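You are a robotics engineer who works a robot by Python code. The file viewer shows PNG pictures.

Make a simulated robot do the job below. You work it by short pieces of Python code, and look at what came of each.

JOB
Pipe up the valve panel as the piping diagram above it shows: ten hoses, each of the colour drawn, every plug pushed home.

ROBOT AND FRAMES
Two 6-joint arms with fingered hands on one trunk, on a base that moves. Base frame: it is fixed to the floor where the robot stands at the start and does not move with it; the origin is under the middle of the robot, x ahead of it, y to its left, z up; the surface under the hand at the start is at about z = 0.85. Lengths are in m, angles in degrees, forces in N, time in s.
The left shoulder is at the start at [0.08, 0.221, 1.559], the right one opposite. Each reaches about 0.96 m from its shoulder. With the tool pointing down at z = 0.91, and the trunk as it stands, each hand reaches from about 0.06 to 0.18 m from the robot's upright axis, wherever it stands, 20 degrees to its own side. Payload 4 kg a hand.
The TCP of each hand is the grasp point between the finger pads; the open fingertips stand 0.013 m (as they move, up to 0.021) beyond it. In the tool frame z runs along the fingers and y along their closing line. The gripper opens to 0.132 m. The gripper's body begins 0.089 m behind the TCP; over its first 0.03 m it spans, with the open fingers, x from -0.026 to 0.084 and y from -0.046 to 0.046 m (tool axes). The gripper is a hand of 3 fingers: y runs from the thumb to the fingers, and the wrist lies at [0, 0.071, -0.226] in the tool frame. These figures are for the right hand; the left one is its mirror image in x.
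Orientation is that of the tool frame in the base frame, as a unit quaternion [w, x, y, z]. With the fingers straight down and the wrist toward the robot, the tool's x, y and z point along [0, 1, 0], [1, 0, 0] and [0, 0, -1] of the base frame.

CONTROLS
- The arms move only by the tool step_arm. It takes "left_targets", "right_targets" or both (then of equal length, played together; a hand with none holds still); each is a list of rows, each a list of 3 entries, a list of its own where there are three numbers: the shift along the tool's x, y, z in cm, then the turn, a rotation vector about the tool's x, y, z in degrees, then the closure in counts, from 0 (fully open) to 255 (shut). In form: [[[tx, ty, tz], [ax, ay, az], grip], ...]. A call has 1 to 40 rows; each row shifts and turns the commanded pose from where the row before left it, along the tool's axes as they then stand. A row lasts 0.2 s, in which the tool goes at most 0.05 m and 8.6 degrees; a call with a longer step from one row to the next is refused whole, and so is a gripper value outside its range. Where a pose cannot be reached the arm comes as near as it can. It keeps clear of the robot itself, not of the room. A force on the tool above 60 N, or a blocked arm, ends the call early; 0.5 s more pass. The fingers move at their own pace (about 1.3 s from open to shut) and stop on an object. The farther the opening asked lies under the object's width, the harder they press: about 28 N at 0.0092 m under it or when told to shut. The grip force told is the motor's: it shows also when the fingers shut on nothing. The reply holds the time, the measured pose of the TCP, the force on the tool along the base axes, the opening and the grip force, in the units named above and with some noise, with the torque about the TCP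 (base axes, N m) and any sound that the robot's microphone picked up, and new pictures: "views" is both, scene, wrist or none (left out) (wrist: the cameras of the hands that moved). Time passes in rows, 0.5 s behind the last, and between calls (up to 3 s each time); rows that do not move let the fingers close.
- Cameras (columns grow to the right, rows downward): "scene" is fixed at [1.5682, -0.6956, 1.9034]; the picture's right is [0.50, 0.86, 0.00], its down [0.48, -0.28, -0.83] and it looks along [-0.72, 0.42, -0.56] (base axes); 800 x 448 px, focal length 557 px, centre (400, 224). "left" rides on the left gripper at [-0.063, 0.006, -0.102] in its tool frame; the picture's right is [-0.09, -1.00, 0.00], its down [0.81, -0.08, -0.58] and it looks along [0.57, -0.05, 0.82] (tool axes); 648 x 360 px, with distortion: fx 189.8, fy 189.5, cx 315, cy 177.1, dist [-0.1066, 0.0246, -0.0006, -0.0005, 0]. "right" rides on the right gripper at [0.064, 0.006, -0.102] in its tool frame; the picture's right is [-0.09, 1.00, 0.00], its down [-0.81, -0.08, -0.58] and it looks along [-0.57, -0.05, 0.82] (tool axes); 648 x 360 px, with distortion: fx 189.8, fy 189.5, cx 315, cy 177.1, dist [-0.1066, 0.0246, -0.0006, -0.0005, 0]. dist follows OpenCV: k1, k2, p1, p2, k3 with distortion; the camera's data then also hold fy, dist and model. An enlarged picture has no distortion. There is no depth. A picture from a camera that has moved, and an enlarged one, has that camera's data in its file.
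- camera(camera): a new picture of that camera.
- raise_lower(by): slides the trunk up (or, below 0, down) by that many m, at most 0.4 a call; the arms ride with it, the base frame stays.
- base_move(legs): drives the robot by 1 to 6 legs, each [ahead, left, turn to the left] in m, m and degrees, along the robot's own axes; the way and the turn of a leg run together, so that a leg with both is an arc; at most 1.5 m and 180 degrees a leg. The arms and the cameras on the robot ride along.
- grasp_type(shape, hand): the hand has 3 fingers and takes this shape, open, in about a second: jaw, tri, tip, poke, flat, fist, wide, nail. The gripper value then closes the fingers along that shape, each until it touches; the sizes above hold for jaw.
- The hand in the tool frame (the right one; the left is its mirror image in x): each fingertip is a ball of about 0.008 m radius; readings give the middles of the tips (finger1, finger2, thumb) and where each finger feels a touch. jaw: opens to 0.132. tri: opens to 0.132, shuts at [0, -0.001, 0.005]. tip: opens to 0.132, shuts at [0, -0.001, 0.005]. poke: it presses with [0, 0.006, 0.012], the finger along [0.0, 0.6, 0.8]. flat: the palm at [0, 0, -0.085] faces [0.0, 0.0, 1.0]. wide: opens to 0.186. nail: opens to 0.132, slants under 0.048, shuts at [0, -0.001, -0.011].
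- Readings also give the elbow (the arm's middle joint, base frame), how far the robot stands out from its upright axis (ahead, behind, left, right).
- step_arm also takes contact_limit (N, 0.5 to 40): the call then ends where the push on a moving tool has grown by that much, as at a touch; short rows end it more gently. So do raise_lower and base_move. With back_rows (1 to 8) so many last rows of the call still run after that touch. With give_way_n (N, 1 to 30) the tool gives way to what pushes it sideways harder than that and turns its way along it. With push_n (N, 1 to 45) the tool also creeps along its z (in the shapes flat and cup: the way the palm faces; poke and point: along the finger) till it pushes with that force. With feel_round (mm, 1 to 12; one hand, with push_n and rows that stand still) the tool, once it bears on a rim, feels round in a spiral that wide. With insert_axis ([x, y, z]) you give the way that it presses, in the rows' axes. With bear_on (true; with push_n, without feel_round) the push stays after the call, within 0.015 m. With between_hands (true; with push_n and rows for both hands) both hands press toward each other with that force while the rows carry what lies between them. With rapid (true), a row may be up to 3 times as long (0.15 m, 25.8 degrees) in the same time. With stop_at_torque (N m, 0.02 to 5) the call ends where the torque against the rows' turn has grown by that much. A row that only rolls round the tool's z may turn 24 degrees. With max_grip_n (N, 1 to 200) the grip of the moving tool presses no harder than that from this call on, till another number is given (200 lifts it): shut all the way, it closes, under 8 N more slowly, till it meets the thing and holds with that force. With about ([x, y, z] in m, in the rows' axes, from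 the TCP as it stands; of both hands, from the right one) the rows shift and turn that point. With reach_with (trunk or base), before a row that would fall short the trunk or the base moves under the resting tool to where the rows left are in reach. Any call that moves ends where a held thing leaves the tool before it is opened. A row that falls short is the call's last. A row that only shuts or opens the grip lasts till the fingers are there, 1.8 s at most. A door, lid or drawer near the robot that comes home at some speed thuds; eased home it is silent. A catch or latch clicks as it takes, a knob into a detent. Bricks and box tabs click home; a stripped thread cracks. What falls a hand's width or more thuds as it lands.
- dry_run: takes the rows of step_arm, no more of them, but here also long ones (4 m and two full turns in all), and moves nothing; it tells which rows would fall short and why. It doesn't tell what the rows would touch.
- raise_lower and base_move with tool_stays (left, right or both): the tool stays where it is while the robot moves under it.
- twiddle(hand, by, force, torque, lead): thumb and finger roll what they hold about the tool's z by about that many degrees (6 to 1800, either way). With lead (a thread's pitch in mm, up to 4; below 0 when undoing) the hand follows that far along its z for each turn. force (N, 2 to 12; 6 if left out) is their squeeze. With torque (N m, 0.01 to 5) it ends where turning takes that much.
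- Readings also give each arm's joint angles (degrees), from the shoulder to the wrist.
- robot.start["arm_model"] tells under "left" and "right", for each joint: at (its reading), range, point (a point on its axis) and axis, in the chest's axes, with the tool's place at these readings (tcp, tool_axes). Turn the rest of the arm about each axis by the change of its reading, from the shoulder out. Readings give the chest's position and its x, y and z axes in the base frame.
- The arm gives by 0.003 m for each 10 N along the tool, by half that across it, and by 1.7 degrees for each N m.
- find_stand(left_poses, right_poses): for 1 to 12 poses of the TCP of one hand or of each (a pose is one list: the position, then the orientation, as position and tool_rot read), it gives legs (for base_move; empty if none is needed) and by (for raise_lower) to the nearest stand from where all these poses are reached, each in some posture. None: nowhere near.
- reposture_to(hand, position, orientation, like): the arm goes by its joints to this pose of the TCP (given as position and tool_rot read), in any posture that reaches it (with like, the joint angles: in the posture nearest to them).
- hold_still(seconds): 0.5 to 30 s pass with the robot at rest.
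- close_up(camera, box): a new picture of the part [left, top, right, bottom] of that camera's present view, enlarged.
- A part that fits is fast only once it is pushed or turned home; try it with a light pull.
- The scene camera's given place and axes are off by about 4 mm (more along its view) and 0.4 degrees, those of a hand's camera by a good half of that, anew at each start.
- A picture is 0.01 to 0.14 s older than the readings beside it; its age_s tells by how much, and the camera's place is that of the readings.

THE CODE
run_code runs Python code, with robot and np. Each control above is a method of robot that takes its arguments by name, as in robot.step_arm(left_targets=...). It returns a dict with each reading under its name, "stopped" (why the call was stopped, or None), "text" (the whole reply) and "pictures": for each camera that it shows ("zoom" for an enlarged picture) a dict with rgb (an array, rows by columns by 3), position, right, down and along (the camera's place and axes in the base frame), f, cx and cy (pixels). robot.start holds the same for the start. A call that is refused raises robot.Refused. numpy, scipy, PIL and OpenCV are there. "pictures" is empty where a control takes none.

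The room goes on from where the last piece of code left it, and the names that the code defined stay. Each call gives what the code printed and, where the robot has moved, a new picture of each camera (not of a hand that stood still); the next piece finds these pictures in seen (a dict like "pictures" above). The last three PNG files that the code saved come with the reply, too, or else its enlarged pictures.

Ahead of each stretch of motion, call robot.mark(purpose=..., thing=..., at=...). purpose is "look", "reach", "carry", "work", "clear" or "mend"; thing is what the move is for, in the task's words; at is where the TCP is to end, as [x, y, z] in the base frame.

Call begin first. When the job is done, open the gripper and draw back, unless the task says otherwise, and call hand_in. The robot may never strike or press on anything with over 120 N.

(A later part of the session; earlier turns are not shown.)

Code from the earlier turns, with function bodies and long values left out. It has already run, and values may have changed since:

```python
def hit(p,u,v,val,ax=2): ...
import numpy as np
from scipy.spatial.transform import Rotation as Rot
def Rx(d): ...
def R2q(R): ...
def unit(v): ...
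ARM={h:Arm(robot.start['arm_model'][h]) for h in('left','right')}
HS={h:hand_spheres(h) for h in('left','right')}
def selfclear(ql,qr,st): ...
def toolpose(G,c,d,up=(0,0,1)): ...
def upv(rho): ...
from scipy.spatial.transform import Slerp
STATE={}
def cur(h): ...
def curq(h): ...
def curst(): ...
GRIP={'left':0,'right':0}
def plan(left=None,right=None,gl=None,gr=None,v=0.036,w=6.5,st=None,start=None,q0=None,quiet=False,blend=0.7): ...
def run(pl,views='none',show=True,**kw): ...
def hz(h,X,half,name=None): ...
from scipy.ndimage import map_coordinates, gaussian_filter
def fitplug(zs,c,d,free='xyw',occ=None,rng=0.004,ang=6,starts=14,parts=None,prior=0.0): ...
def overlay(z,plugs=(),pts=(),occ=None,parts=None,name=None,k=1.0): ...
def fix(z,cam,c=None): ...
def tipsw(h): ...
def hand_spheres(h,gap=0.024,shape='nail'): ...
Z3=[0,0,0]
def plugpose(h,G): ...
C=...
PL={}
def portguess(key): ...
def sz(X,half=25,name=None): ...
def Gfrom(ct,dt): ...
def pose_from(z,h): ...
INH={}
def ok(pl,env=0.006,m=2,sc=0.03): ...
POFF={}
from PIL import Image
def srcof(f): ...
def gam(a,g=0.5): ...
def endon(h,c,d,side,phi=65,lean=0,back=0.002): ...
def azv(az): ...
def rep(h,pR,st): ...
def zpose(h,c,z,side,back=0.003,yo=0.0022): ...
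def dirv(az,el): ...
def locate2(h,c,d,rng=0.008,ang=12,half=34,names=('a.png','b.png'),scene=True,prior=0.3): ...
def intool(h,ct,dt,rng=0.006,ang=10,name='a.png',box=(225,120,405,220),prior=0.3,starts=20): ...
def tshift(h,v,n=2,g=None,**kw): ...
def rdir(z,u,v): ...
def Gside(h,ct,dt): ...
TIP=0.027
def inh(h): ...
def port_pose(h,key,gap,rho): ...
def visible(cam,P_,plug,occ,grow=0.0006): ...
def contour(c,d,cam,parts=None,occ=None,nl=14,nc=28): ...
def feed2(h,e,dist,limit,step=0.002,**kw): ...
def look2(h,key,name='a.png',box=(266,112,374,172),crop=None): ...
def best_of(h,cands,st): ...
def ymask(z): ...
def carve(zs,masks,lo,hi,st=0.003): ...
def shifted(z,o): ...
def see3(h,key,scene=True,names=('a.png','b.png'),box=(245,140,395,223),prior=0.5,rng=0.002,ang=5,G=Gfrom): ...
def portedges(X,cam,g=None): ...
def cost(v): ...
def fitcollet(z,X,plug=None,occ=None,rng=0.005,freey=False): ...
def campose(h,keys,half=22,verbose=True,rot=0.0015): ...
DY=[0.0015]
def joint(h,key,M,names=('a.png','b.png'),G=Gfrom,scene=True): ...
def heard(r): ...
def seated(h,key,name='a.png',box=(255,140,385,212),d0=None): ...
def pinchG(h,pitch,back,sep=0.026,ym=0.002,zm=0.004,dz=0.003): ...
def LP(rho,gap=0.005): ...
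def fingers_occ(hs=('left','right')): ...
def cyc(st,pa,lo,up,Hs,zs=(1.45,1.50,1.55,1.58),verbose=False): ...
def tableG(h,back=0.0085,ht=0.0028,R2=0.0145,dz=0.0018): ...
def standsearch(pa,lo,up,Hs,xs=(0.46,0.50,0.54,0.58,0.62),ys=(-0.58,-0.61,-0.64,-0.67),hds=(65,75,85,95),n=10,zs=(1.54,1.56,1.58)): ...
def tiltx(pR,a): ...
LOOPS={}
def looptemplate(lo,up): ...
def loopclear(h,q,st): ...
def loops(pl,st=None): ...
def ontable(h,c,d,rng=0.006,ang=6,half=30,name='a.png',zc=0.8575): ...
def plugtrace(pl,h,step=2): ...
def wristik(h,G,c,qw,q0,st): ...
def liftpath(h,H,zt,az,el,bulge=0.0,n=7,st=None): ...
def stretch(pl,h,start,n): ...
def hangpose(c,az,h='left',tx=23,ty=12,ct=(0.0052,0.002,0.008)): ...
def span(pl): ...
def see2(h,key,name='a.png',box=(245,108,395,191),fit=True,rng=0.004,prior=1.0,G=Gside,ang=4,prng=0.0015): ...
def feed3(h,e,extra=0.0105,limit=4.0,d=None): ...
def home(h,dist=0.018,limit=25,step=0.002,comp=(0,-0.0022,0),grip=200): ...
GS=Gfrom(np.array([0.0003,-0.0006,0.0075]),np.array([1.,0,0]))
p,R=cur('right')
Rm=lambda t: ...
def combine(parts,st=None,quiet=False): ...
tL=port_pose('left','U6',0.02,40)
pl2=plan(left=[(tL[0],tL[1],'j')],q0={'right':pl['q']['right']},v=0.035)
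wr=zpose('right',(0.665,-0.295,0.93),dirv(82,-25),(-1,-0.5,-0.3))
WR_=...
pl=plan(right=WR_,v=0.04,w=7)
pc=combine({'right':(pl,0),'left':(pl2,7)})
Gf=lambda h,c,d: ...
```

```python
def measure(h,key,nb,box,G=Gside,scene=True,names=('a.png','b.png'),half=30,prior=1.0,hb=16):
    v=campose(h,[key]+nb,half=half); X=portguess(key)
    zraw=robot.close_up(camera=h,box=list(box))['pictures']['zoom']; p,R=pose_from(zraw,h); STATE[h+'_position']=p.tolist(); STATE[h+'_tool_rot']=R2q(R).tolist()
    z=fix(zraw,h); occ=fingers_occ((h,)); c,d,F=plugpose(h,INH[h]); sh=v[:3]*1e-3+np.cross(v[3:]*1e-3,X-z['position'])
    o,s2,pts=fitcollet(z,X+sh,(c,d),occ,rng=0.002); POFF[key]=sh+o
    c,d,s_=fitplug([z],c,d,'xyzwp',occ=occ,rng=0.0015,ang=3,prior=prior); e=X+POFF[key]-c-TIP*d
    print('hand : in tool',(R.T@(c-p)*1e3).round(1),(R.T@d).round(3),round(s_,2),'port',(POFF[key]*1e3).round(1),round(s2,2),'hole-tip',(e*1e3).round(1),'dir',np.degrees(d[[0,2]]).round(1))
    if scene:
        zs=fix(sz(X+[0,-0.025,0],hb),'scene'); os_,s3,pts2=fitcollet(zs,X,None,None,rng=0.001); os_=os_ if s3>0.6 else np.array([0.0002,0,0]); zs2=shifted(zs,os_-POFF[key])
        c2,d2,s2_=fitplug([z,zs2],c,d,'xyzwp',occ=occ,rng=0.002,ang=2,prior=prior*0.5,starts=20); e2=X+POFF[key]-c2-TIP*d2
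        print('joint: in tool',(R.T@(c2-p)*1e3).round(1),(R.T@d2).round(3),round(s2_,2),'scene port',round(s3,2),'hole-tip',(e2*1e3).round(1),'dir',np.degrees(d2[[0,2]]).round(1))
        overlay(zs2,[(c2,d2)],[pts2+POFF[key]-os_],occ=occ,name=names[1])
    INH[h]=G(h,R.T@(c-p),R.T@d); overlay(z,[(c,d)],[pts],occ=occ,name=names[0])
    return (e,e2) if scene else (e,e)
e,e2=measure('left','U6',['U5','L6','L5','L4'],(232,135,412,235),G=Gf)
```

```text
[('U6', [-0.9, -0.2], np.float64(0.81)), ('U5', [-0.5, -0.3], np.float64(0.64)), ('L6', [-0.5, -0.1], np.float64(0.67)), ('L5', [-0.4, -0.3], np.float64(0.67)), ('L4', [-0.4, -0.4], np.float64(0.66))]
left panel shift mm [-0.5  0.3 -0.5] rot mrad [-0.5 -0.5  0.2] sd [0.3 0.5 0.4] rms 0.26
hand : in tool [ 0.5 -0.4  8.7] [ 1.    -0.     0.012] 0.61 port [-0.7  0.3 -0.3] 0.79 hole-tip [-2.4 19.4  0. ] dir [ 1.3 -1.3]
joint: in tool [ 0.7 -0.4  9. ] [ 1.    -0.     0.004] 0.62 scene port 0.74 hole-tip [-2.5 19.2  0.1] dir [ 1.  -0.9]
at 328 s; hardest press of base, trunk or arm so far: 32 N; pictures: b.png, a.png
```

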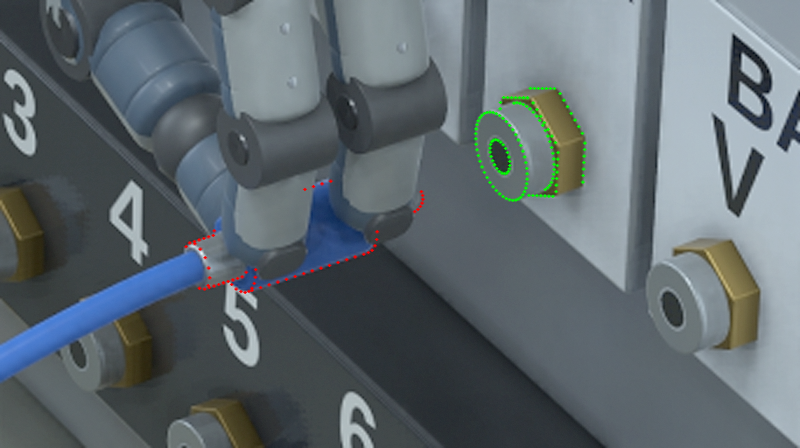

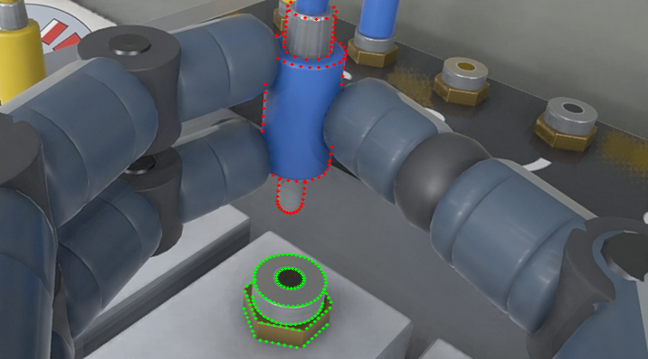

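```python
robot.mark(purpose='work',thing='blue hose plug into OPENER',at=port_pose('left','U6',-0.014,40)[0].tolist())
r,dep=feed3('left',(e+e2)/2,extra=0.0095,limit=3.5)
DY[0]=0.0003
g_,d,c=seated('left','U6',box=(245,135,395,218))
zz=sz(portguess('U6')+[0,-0.015,0],14,'b.png')
```

```text
left t 331.1 F [-0.4, -0.2, 0.6] M [-0.02, 0.01, -0.01] gap 0.0 grip 7.2 tips [[-0.0122, 0.0056, 0.0046], [0.0121, 0.006, 0.006], [-0.0002, -0.007, 0.0033]] touch None stopped in row 11 (left hand): the held thing left the tool; the comma ['heard: thud']
moved [-3.7 24.2 -0.9] stem in about 4.9 rows 11
port [-0.6  0.  -0.3] 0.78 | gap mm 10.3 tilt deg x,z [-12.3  13. ] mouth [0.1 0. ] score 0.29 in tool [ 0.7  1.9 17.1]
at 331 s; hardest press of base, trunk or arm so far: 32 N; pictures: scene, left, a.png, b.png
```

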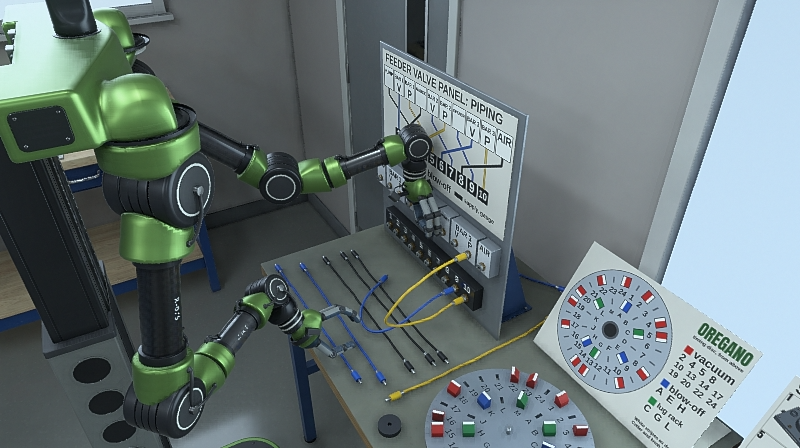

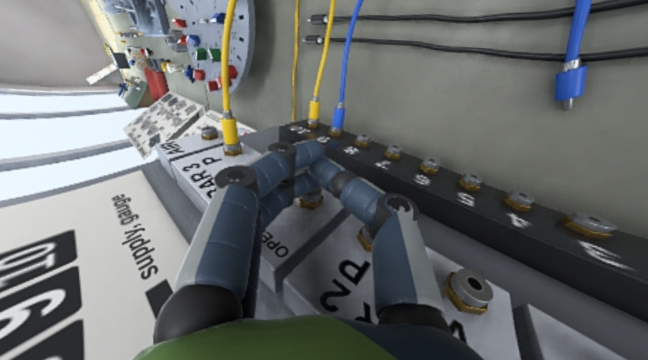

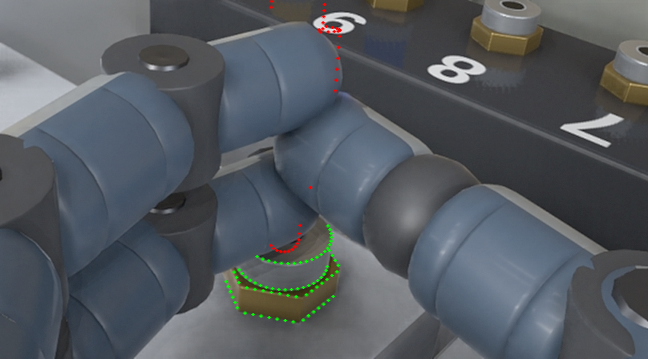

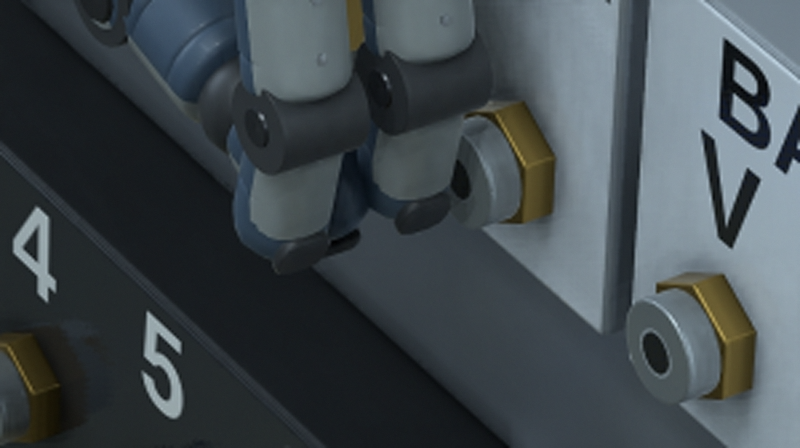

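```python
zs=fix(sz((0.56,-0.15,0.87),62),'scene'); Image.fromarray(gam(zs['rgb'],0.8)).save('a.png')
P=fix(robot.camera(camera='scene')['pictures']['scene'],'scene'); X=hit(P,384,277,0.8575); print(X)
z=fix(sz(X,16),'scene'); b_=max((fitplug([z],X,dirv(a,0),'xyw',rng=0.008,ang=15,starts=16) for a in(75,100,125)),key=lambda t:t[2]); print(b_); overlay(z,[b_[:2]],name='b.png')
cA,dA=b_[:2]; st=curst()
for zt in(1.485,1.53,1.575): print(zt,rep('left',toolpose(GS,cA,dA),(*st[:3],zt)))
```

```text
[ 0.4446 -0.0914  0.8575]
(array([ 0.4527, -0.0976,  0.8575]), array([-0.4976,  0.8674,  0.    ]), np.float64(0.5927464373602164))
1.485 none
1.53 none
1.575 none
at 331 s; hardest press of base, trunk or arm so far: 32 N; pictures: a.png, b.png
```

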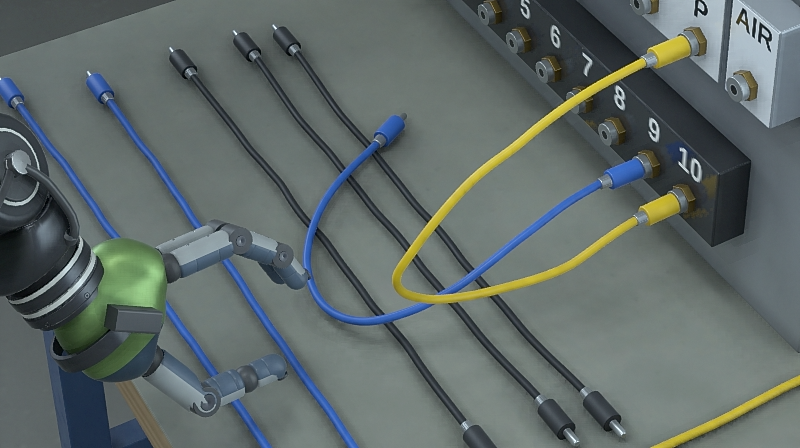

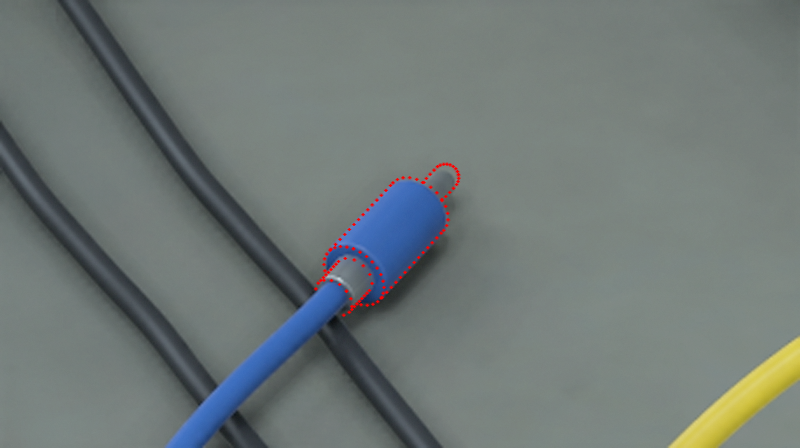

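```python
def bmask(z):
    a=z['rgb'].astype(float); return gaussian_filter(np.clip((a[...,2]-a[...,0]*1.7-12)/25,0,1),0.7)
zs=fix(sz((0.55,-0.17,0.87),48),'scene')
zl=fix(robot.close_up(camera='left',box=[300,0,640,150])['pictures']['zoom'],'left'); zr=fix(robot.close_up(camera='right',box=[250,0,480,150])['pictures']['zoom'],'right')
Image.fromarray(np.vstack([gam(zl['rgb'][:,:560],0.7),gam(zr['rgb'][:,:560],0.7)]) if zr['rgb'].shape[1]>=560 else gam(zr['rgb'],0.7)).save('a.png')
g=carve([zs,zr],[bmask(zs),bmask(zr)],(0.40,-0.32,0.851),(0.70,-0.03,0.95),st=0.002)
for y0 in np.arange(-0.30,-0.04,0.02):
    for sd in(0,1):
        s=g[(g[:,1]>=y0)&(g[:,1]<y0+0.02)&((g[:,0]>0.56)==sd)]
        if len(s): print(sd,len(s),s.mean(0).round(3),s.std(0).round(3))
```

```text
1 197 [ 0.619 -0.291  0.887] [0.023 0.006 0.019]
1 410 [ 0.634 -0.276  0.859] [0.022 0.004 0.019]
1 213 [ 0.638 -0.25   0.9  ] [0.009 0.006 0.022]
1 673 [ 0.624 -0.232  0.867] [0.018 0.005 0.008]
1 490 [ 0.643 -0.212  0.867] [0.011 0.005 0.011]
1 105 [ 0.663 -0.194  0.884] [0.009 0.005 0.01 ]
1 49 [ 0.674 -0.168  0.901] [0.002 0.005 0.002]
1 76 [ 0.676 -0.151  0.908] [0.001 0.006 0.003]
1 65 [ 0.675 -0.131  0.916] [0.001 0.006 0.003]
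1 73 [ 0.674 -0.111  0.924] [0.001 0.006 0.003]
1 87 [ 0.672 -0.091  0.929] [0.002 0.006 0.002]
1 81 [ 0.669 -0.071  0.932] [0.002 0.006 0.002]
1 96 [ 0.666 -0.051  0.934] [0.002 0.005 0.002]
at 331 s; hardest press of base, trunk or arm so far: 32 N; pictures: a.png
```

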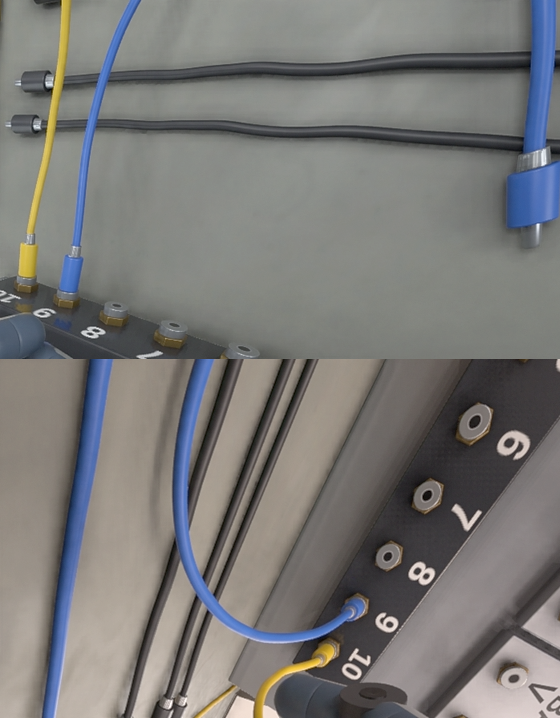

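```python
m=bmask(zs); vv,uu=np.nonzero(m>0.6); Pw=np.array([hit(zs,u,v,0.859) for u,v in zip(uu[::3],vv[::3])]); Pw=Pw[(Pw[:,1]>-0.262)&(Pw[:,0]<0.6)&(Pw[:,0]>0.42)&(Pw[:,1]<-0.12)]
for y0 in np.arange(-0.26,-0.12,0.01):
    s=Pw[(Pw[:,1]>=y0)&(Pw[:,1]<y0+0.01)]
    if len(s): print(s.mean(0).round(3),s.std(0).round(3))
a=zs['rgb'].astype(float); km=(a.max(2)<62)&(a[...,2]<a[...,0]*1.6); vv,uu=np.nonzero(km); Pk=np.array([hit(zs,u,v,0.853) for u,v in zip(uu[::5],vv[::5])])
for x0 in(0.44,0.48,0.52):
    s=Pk[(Pk[:,0]>x0)&(Pk[:,0]<x0+0.03)&(Pk[:,1]<-0.08)&(Pk[:,1]>-0.23)]; hh,ee=np.histogram(s[:,1],np.arange(-0.23,-0.08,0.004)); print(x0,ee[:-1][hh>8].round(3))
Image.fromarray(gam(zs['rgb'],0.8)).save('a.png')
st=curst()
def vpose(h,c,azx,tilt=0):
    """tool pointing down, its x axis at azimuth azx, ball centres at c"""
    x=azv(azx); z=np.array([0,0,-1.]); R=np.stack([x,np.cross(z,x),z],1)@Rx(tilt); return np.array(c)-R@np.array([0,-0.0005,0.0045]),R
for h,azs in(('right',(110,130,290,310)),('left',(110,130,290,310))):
    for az in azs: print(h,az,rep(h,vpose(h,(0.49,-0.178,0.8605),az),st))
for h in ARM:
    for az in(70,90,110): print(h,az,rep(h,hangpose((0.6,-0.425,0.79),az,h),st))
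```

```text
[ 0.587 -0.235  0.859] [0.008 0.002 0.   ]
[ 0.556 -0.225  0.859] [0.007 0.003 0.   ]
[ 0.539 -0.215  0.859] [0.005 0.003 0.   ]
[ 0.526 -0.205  0.859] [0.004 0.003 0.   ]
[ 0.515 -0.195  0.859] [0.004 0.003 0.   ]
[ 0.505 -0.185  0.859] [0.003 0.003 0.   ]
[ 0.497 -0.175  0.859] [0.003 0.003 0.   ]
[ 0.49  -0.165  0.859] [0.003 0.003 0.   ]
[ 0.483 -0.155  0.859] [0.003 0.003 0.   ]
[ 0.478 -0.145  0.859] [0.003 0.003 0.   ]
[ 0.473 -0.135  0.859] [0.003 0.003 0.   ]
[ 0.468 -0.125  0.859] [0.003 0.003 0.   ]
0.44 [-0.206 -0.202 -0.198 -0.154 -0.15  -0.122 -0.118 -0.114 -0.11  -0.106 -0.102]
0.48 [-0.206 -0.202 -0.162 -0.158 -0.154 -0.15  -0.126 -0.122 -0.118]
0.52 [-0.21  -0.206 -0.202 -0.154 -0.15  -0.126 -0.122]
right 110 [-24, 24, 61, 40, -85, 88] m30/J4 env 0.014 table tr 0.19
right 130 [-24, 29, 52, 38, -95, 71] m20/J4 env 0.014 table tr 0.21
right 290 [-39, 29, 53, -38, -94, -72] m20/J4 env 0.014 table tr 0.18
right 310 [-39, 24, 61, -40, -84, -89] m30/J4 env 0.014 table tr 0.16
left 110 [-25, 26, 58, -28, -113, -47] m2/J4 env 0.014 table tr 0.19
left 130 [-23, 29, 53, -18, -118, -28] m-3/J4 env 0.014 table tr 0.21
left 290 [-13, 9, 82, 34, -70, 119] m45/J4 env 0.014 table tr 0.12
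left 310 [-15, 6, 86, 24, -59, 140] m31/J5 env 0.014 table tr 0.10
left 70 [-65, -11, 92, -35, -89, -34] m26/J4 env 0.021 table tr 0.07
left 90 [-67, -7, 87, -29, -100, -16] m14/J4 env 0.025 table tr 0.05
left 110 [-67, -2, 82, -22, -109, 3] m6/J4 env 0.021 table tr 0.04
right 70 [-57, -19, 98, -27, -102, -10] m13/J4 env 0.017 table tr 0.07
right 90 [-55, -23, 101, -34, -90, -27] m25/J4 env 0.027 table tr 0.08
right 110 [-49, -27, 103, -37, -74, -47] m39/J1 env 0.014 table tr 0.09
at 331 s; hardest press of base, trunk or arm so far: 32 N; pictures: a.png
```

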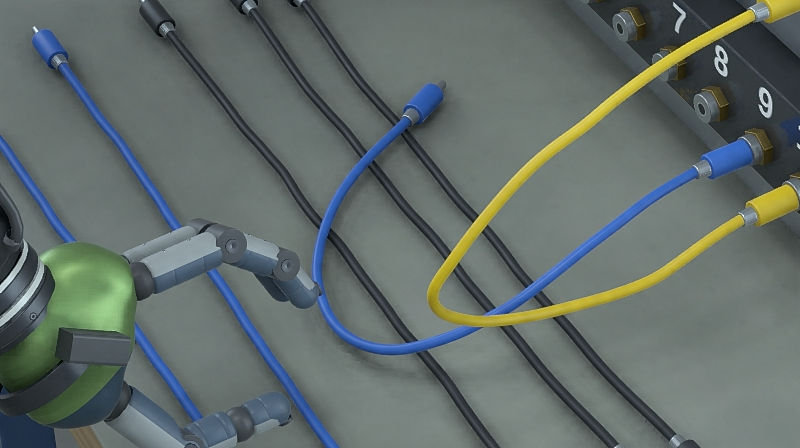

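```python
from PIL import Image
s=robot.camera(camera='scene')['pictures']['scene']
Image.fromarray(s['rgb']).resize((1600,896),Image.LANCZOS).save('s.png')
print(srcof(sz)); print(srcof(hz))
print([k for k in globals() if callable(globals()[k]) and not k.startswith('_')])
```

```text
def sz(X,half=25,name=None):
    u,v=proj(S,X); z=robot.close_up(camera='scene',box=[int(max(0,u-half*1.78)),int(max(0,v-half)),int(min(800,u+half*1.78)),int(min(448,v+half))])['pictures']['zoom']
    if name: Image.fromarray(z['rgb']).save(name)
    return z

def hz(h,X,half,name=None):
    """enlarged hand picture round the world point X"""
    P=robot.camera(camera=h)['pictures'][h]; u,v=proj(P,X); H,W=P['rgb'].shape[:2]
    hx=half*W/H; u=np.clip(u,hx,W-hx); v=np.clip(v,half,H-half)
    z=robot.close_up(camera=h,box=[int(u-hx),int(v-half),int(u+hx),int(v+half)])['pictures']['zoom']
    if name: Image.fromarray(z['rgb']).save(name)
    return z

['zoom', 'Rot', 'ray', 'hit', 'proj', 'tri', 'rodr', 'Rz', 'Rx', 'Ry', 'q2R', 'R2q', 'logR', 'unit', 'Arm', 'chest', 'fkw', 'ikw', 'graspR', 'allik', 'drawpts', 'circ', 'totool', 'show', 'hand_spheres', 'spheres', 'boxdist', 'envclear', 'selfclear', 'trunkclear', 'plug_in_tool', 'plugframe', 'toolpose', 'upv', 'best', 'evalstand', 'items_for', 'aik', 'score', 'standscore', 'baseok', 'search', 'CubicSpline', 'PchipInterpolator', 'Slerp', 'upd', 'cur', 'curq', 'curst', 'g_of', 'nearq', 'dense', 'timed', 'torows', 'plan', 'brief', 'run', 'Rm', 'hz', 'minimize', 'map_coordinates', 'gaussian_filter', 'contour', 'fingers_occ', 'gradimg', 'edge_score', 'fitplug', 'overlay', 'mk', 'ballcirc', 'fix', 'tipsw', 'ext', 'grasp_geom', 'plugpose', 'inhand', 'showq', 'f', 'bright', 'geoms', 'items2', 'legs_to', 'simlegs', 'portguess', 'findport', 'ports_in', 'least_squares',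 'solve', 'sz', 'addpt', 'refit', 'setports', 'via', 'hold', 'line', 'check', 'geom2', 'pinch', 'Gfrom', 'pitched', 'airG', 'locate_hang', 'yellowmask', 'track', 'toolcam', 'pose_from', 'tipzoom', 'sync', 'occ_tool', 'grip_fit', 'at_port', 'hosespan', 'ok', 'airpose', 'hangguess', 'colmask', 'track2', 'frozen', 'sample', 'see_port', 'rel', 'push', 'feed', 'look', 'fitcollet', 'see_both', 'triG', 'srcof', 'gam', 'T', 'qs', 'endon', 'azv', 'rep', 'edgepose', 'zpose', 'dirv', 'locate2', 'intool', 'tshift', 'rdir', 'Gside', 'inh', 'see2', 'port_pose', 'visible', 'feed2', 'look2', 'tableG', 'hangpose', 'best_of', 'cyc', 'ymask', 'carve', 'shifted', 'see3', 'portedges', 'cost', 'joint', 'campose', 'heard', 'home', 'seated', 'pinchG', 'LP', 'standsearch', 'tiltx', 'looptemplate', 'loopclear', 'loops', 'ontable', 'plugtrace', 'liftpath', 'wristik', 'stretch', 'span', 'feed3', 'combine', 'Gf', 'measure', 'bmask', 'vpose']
at 331 s; hardest press of base, trunk or arm so far: 32 N; pictures: s.png
```

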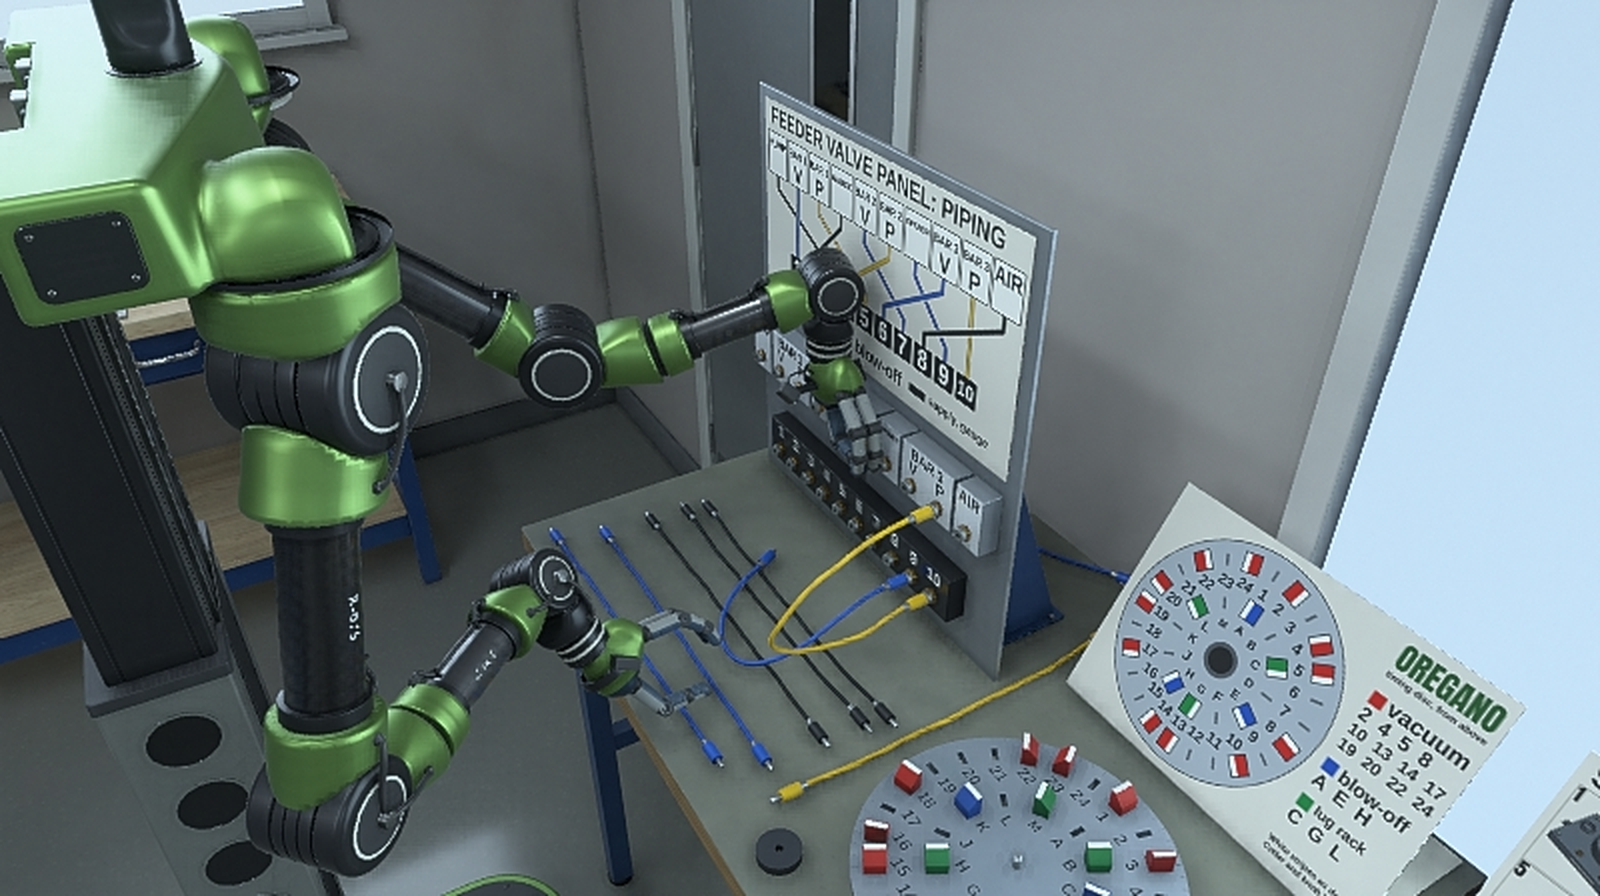

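```python
sz(np.array([0.655,-0.335,0.945]),32,'a.png'); sz(np.array([0.47,-0.13,0.86]),30,'b.png')
P=robot.camera(camera='right')['pictures']['right']; Image.fromarray(P['rgb']).resize((1296,720),Image.LANCZOS).save('c.png')
C,r=HS['right'] if isinstance(HS,dict) else HS
print(np.c_[C,r].round(3))
print(STATE['right_fingertips'],STATE['right_finger_gap'])
print(tipsw('right'))
```

```text
Traceback (most recent call last):
  File "code187", line 3, in <module>
    C,r=HS['right'] if isinstance(HS,dict) else HS
    ^^^
ValueError: too many values to unpack (expected 2)
at 331 s; hardest press of base, trunk or arm so far: 32 N; pictures: a.png, b.png, c.png
```

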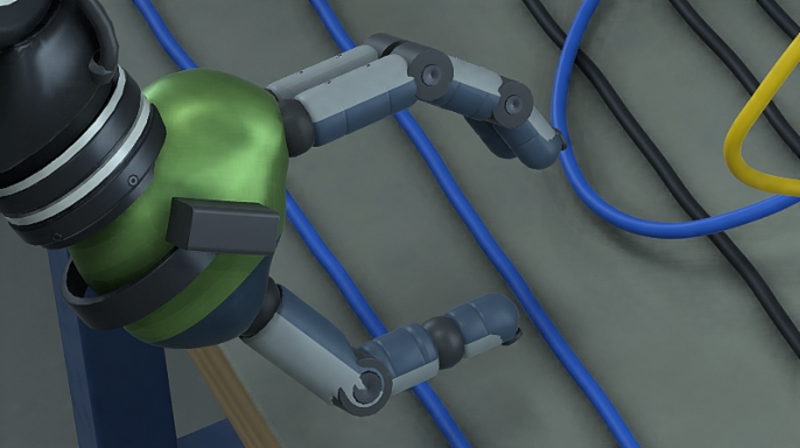

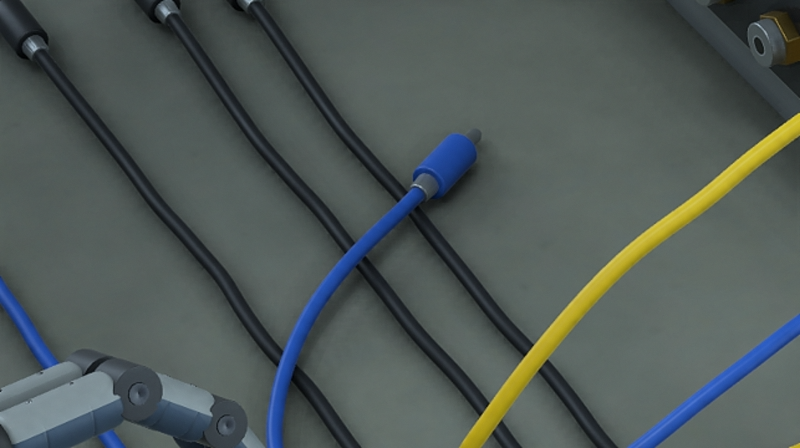

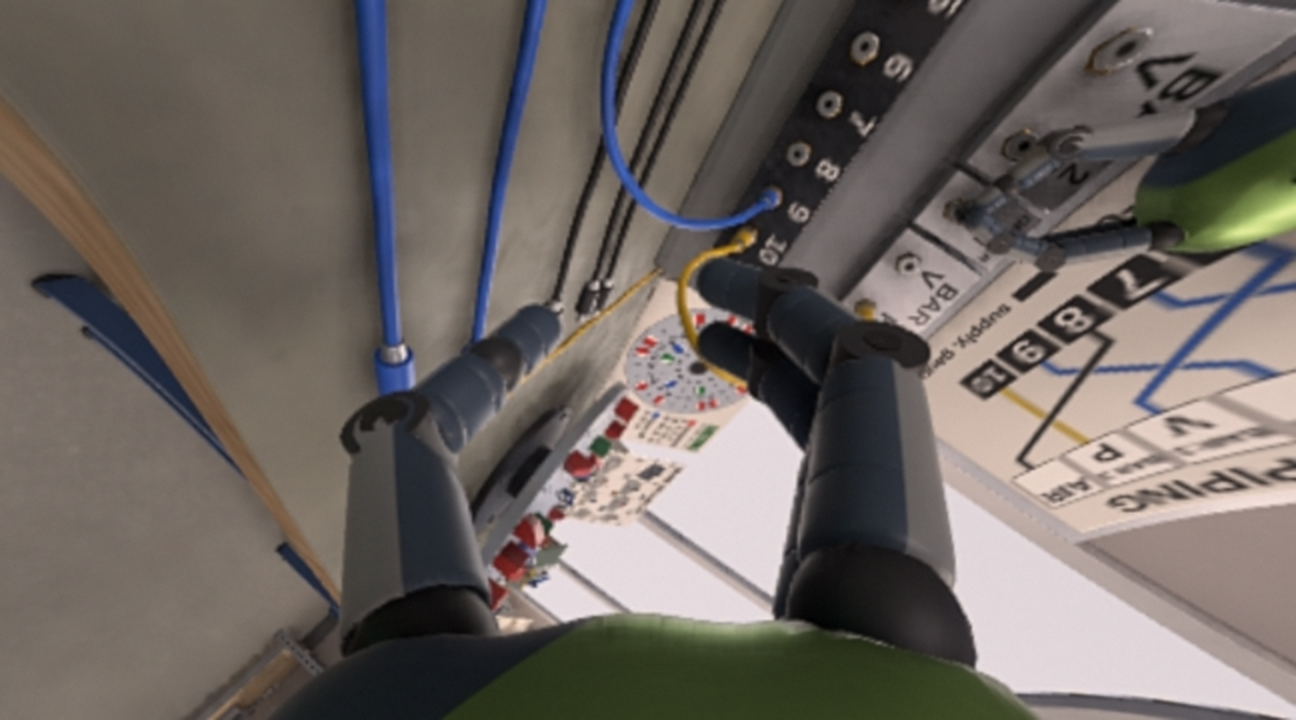

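```python
np.set_printoptions(linewidth=200,suppress=True)
for sh in ['jaw','nail','tri','tip']:
    try:
        A=np.array(hand_spheres('right',0.014,sh)); print(sh,A.shape); print((A*1e3).round(0).astype(int).tolist())
    except Exception as e: print(sh,e)
print(STATE['right_fingertips'],STATE['right_finger_gap'])
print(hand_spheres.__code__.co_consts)
import linecache
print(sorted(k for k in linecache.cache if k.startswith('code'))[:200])
```

```text
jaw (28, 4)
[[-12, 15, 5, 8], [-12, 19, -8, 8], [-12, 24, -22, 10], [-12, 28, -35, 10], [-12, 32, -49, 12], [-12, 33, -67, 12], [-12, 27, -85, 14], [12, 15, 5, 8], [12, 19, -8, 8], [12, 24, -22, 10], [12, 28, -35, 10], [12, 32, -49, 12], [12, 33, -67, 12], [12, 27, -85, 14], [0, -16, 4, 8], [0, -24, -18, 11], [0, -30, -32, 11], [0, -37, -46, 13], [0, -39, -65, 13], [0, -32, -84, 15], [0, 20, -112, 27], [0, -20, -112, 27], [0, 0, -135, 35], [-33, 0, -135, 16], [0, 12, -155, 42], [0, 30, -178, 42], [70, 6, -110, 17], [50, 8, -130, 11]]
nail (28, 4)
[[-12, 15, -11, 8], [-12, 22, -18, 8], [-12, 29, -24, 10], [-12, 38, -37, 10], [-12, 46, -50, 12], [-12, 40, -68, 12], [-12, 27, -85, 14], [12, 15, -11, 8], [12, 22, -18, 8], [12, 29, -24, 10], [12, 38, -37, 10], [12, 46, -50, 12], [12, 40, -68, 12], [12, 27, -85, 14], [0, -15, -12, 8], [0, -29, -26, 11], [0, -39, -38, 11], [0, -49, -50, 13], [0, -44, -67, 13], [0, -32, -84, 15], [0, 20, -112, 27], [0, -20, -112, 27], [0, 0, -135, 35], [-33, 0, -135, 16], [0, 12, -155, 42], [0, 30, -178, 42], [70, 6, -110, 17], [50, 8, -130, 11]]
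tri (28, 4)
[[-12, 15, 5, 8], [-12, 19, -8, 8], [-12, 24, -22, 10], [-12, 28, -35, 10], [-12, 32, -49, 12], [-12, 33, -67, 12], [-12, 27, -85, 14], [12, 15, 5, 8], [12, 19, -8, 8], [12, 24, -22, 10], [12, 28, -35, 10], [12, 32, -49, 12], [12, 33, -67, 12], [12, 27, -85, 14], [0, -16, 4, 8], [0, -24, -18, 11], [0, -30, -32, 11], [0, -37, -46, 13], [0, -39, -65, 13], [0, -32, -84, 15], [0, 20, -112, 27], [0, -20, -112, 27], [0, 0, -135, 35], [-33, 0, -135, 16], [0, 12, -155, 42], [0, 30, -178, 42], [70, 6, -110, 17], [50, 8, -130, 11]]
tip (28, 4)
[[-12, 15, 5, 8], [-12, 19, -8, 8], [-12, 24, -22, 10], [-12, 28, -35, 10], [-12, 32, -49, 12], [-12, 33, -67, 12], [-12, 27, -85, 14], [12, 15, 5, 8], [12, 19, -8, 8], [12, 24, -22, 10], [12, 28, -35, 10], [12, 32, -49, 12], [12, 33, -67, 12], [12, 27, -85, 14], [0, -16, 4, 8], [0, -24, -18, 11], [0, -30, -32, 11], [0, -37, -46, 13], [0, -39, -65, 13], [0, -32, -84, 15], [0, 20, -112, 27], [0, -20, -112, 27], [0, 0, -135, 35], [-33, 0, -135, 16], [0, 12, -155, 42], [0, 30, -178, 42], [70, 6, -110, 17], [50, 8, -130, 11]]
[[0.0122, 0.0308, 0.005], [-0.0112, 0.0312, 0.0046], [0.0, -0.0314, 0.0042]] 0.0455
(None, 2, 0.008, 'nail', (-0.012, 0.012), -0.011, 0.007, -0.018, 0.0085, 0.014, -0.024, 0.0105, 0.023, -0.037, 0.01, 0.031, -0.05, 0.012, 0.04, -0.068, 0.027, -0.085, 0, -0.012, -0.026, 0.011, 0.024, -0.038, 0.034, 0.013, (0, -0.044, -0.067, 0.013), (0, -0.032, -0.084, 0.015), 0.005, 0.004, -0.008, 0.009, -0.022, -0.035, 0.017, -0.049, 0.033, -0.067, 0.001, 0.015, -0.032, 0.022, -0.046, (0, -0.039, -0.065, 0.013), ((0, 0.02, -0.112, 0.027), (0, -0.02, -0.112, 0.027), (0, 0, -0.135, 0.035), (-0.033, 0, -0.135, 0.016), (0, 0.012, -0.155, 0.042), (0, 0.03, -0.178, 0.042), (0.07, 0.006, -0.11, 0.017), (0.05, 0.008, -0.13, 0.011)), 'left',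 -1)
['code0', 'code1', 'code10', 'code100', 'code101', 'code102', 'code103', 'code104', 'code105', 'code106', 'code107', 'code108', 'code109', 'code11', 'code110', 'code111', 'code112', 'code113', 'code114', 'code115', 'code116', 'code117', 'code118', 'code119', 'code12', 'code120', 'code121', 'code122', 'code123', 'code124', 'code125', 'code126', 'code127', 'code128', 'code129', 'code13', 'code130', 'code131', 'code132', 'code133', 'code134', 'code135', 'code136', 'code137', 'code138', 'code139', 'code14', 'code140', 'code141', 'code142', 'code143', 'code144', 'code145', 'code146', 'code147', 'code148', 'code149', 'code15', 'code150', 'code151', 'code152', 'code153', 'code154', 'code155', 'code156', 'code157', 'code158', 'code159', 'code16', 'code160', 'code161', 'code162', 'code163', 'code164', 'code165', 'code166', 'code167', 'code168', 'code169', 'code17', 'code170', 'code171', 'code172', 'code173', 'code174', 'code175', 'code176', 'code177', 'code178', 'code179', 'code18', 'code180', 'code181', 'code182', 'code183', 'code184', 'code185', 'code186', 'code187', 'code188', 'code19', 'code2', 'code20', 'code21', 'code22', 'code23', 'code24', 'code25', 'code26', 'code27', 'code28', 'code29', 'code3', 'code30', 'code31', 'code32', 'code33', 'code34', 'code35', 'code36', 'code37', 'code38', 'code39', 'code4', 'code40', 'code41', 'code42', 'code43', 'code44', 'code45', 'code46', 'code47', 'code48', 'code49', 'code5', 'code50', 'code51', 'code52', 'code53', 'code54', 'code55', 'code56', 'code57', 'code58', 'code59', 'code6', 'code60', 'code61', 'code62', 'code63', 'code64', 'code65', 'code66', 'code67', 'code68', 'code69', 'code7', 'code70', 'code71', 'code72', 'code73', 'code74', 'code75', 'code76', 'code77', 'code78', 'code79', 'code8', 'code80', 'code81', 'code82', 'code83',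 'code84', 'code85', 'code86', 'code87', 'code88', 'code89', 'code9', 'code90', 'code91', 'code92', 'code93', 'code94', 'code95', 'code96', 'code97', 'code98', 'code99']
at 331 s; hardest press of base, trunk or arm so far: 32 N; pictures: none, as the robot has not moved
```

```python
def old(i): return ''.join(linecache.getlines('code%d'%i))
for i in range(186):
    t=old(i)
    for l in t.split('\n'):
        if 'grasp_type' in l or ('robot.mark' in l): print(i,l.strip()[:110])
```

```text
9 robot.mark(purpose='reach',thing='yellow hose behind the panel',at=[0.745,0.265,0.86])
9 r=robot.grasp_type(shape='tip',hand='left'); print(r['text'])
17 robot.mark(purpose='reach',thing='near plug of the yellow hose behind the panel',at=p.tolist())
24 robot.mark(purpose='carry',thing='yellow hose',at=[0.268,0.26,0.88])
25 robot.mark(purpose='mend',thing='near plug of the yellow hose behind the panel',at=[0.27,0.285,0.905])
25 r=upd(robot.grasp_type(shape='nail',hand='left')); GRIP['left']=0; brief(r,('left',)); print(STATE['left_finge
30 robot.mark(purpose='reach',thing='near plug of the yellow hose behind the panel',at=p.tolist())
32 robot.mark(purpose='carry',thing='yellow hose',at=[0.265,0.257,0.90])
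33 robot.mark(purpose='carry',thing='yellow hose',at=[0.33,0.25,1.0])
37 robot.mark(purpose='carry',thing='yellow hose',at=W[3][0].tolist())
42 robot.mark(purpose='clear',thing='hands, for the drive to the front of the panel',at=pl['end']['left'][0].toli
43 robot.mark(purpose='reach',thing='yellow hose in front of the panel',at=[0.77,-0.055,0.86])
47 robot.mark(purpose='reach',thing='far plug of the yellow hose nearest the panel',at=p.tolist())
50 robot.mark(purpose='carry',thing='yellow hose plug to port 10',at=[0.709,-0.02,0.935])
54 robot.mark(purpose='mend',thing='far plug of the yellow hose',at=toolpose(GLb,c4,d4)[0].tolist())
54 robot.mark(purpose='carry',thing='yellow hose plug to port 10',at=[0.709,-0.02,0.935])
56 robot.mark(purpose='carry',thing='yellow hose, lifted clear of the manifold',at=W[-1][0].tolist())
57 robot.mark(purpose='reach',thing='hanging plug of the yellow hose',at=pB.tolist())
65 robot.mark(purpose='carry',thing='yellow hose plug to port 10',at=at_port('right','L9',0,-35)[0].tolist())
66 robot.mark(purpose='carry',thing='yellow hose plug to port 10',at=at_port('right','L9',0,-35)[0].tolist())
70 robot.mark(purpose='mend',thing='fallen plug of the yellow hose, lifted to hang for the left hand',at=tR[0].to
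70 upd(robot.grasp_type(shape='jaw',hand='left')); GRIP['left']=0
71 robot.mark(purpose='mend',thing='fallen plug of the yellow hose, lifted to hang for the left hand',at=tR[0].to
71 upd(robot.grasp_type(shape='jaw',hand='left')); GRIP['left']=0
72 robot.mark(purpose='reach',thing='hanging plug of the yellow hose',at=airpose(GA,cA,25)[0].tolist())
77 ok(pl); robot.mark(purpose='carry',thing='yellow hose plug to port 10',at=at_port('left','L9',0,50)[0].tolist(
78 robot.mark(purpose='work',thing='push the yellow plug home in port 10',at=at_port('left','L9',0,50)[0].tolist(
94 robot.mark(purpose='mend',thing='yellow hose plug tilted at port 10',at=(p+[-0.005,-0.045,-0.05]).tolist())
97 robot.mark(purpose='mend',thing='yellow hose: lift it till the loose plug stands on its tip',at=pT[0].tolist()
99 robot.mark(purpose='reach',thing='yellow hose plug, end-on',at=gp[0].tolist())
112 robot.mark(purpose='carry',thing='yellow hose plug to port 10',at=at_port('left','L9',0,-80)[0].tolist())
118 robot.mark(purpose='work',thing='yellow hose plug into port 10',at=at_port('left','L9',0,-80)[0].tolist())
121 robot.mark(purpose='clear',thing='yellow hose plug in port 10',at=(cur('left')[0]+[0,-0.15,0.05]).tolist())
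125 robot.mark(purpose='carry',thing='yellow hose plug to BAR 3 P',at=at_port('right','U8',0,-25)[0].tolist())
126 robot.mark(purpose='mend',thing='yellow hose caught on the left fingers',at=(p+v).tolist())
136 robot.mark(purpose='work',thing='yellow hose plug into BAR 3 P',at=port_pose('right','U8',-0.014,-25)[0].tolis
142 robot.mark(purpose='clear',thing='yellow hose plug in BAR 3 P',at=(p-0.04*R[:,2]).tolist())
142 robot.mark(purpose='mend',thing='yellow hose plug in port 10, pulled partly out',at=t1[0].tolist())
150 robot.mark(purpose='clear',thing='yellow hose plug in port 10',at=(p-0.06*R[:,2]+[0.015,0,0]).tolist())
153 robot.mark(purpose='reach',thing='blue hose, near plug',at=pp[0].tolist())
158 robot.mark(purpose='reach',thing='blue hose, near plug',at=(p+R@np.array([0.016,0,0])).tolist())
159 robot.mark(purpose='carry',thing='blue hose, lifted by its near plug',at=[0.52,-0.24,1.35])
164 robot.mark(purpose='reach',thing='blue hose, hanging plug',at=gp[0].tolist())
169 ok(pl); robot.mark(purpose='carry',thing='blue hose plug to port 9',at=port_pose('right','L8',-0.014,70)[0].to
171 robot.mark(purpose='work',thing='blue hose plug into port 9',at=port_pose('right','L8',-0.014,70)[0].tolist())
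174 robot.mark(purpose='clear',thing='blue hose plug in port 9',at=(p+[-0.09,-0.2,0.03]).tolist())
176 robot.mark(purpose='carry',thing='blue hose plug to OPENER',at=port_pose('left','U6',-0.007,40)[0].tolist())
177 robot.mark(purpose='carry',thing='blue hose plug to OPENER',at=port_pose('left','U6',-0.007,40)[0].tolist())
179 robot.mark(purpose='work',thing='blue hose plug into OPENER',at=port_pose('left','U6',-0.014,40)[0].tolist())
at 331 s; hardest press of base, trunk or arm so far: 32 N; pictures: none, as the robot has not moved
```

```python
def Glow(h,al=30,sep=0.029,ahead=0.0,ht=0.0007):
    """two-point pinch, thumb and the finger away from the camera, nose pointing al deg from tool z towards the camera's side"""
    sg=1 if h=='right' else -1; u=unit([-0.012*sg,np.sqrt(sep**2-0.012**2),0.0007]); m=np.array([-0.006*sg,-0.0003,0.0045])
    z=unit(np.array([0,0,1.])-u*u[2]); e=np.cross(u,z); e*=np.sign(e[0]*sg); a=np.radians(al); d=z*np.cos(a)+e*np.sin(a); n=-z*np.sin(a)+e*np.cos(a)
    F=np.stack([d,np.cross(n,d),n],1); c=m+ahead*d-ht*n
    return F.T,-F.T@c
for h in ARM: HS[h]=hand_spheres(h,0.02,'jaw')
st=curst(); print(st)
cL=np.array([0.4527,-0.0976,0.8575])
for al in(25,30,35):
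    G=Glow('right',al); pR=toolpose(G,cL,azv(120)); C=HS['right']; zz=(pR[0]+C[:,:3]@pR[1].T)[:,2]-C[:,3]-0.85
    print(al,np.round(zz*1e3).astype(int).tolist()); print(rep('right',pR,st),'| left',rep('left',toolpose(Glow('left',al),cL,azv(120)),st))
G=Glow('right',30); print(G[0].T[:,0],-G[0].T@G[1])
for rho in(-90,-60,-30,0,30,60,90,120):
    print(rho,rep('right',toolpose(G,portguess('U6')-[0,0.013,0],(0,1,0),upv(rho)),st),'|',rep('right',toolpose(G,portguess('L7')-[0,0.013,0],(0,1,0),upv(rho)),st))
print([upv(r_).round(2) for r_ in(0,70)])
print({k:(np.round(v[0],3).tolist(),np.round(v[1],2).tolist()) for k,v in PL.items()})
```

```text
(np.float64(0.5312381205439141), np.float64(-0.7150977008557573), np.float64(88.37258651287908), np.float64(1.4846))
25 [2, 9, 14, 22, 27, 34, 38, 22, 28, 34, 42, 47, 54, 57, -2, 1, 5, 6, 15, 23, 43, 28, 37, 29, 43, 60, 104, 103]
[-23, 12, 60, 59, -50, 5] m58/J2 env 0.001 table tr 0.13 | left [-28, 4, 71, -33, -24, 128] m44/J5 env 0.001 table tr 0.08
30 [2, 9, 16, 25, 31, 40, 44, 21, 28, 35, 44, 50, 58, 63, -2, 3, 8, 10, 20, 30, 52, 37, 48, 41, 55, 73, 110, 111]
[-23, 13, 62, 53, -54, 13] m59/J2 env 0.003 table tr 0.13 | left [-26, 4, 74, -19, -28, 117] m54/J5 env 0.003 table tr 0.08
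35 [2, 10, 18, 27, 35, 44, 51, 20, 28, 36, 45, 53, 62, 68, -2, 5, 11, 15, 26, 37, 60, 46, 58, 52, 66, 86, 115, 119]
[-23, 15, 63, 48, -58, 20] m57/J4 env 0.005 table tr 0.14 | left [-25, 4, 76, -9, -33, 110] m61/J5 env 0.005 table tr 0.08
[0.4638 0.1879 0.8658] [-0.0065 -0.0006  0.0048]
-90 [-3, 12, 66, 138, -64, 23] m26/J3 env 0.014 U7 tr 0.15 | none
-60 [-2, 9, 84, 101, -56, 37] m58/J4 env 0.012 U7 tr 0.13 | [1, 17, 48, 114, -68, 8] m45/J2 env 0.012 L8 tr 0.18
-30 [-6, 10, 95, 62, -59, 52] m51/J2 env 0.014 U6 tr 0.13 | [-3, 11, 70, 78, -53, 23] m61/J4 env 0.013 L7 tr 0.14
0 [-15, 13, 99, 28, -68, 60] m47/J4 env 0.015 U6 tr 0.14 | [-11, 10, 79, 37, -50, 42] m64/J4 env 0.015 L7 tr 0.13
30 [-24, 17, 95, -2, -77, 60] m37/J4 env 0.017 U6 tr 0.15 | [-21, 14, 76, -1, -55, 57] m60/J4 env 0.017 L7 tr 0.14
60 [-32, 21, 84, -30, -83, 57] m32/J4 env 0.013 U6 tr 0.16 | [-29, 20, 61, -33, -61, 67] m53/J4 env 0.013 L7 tr 0.16
90 [-36, 25, 66, -55, -85, 55] m29/J4 env 0.014 U5 tr 0.17 | [-34, 36, 22, -63, -66, 83] m20/J2 env 0.013 L6 tr 0.22
120 [-37, 30, 44, -79, -89, 56] m25/J4 env 0.012 U5 tr 0.19 | none
Traceback (most recent call last):
  File "code192", line 16, in <module>
    print([upv(r_).round(2) for r_ in(0,70)])
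           ^^^^^^^^^^^^^
AttributeError: 'tuple' object has no attribute 'round'. Did you mean: 'count'?
at 331 s; hardest press of base, trunk or arm so far: 32 N; pictures: none, as the robot has not moved
```

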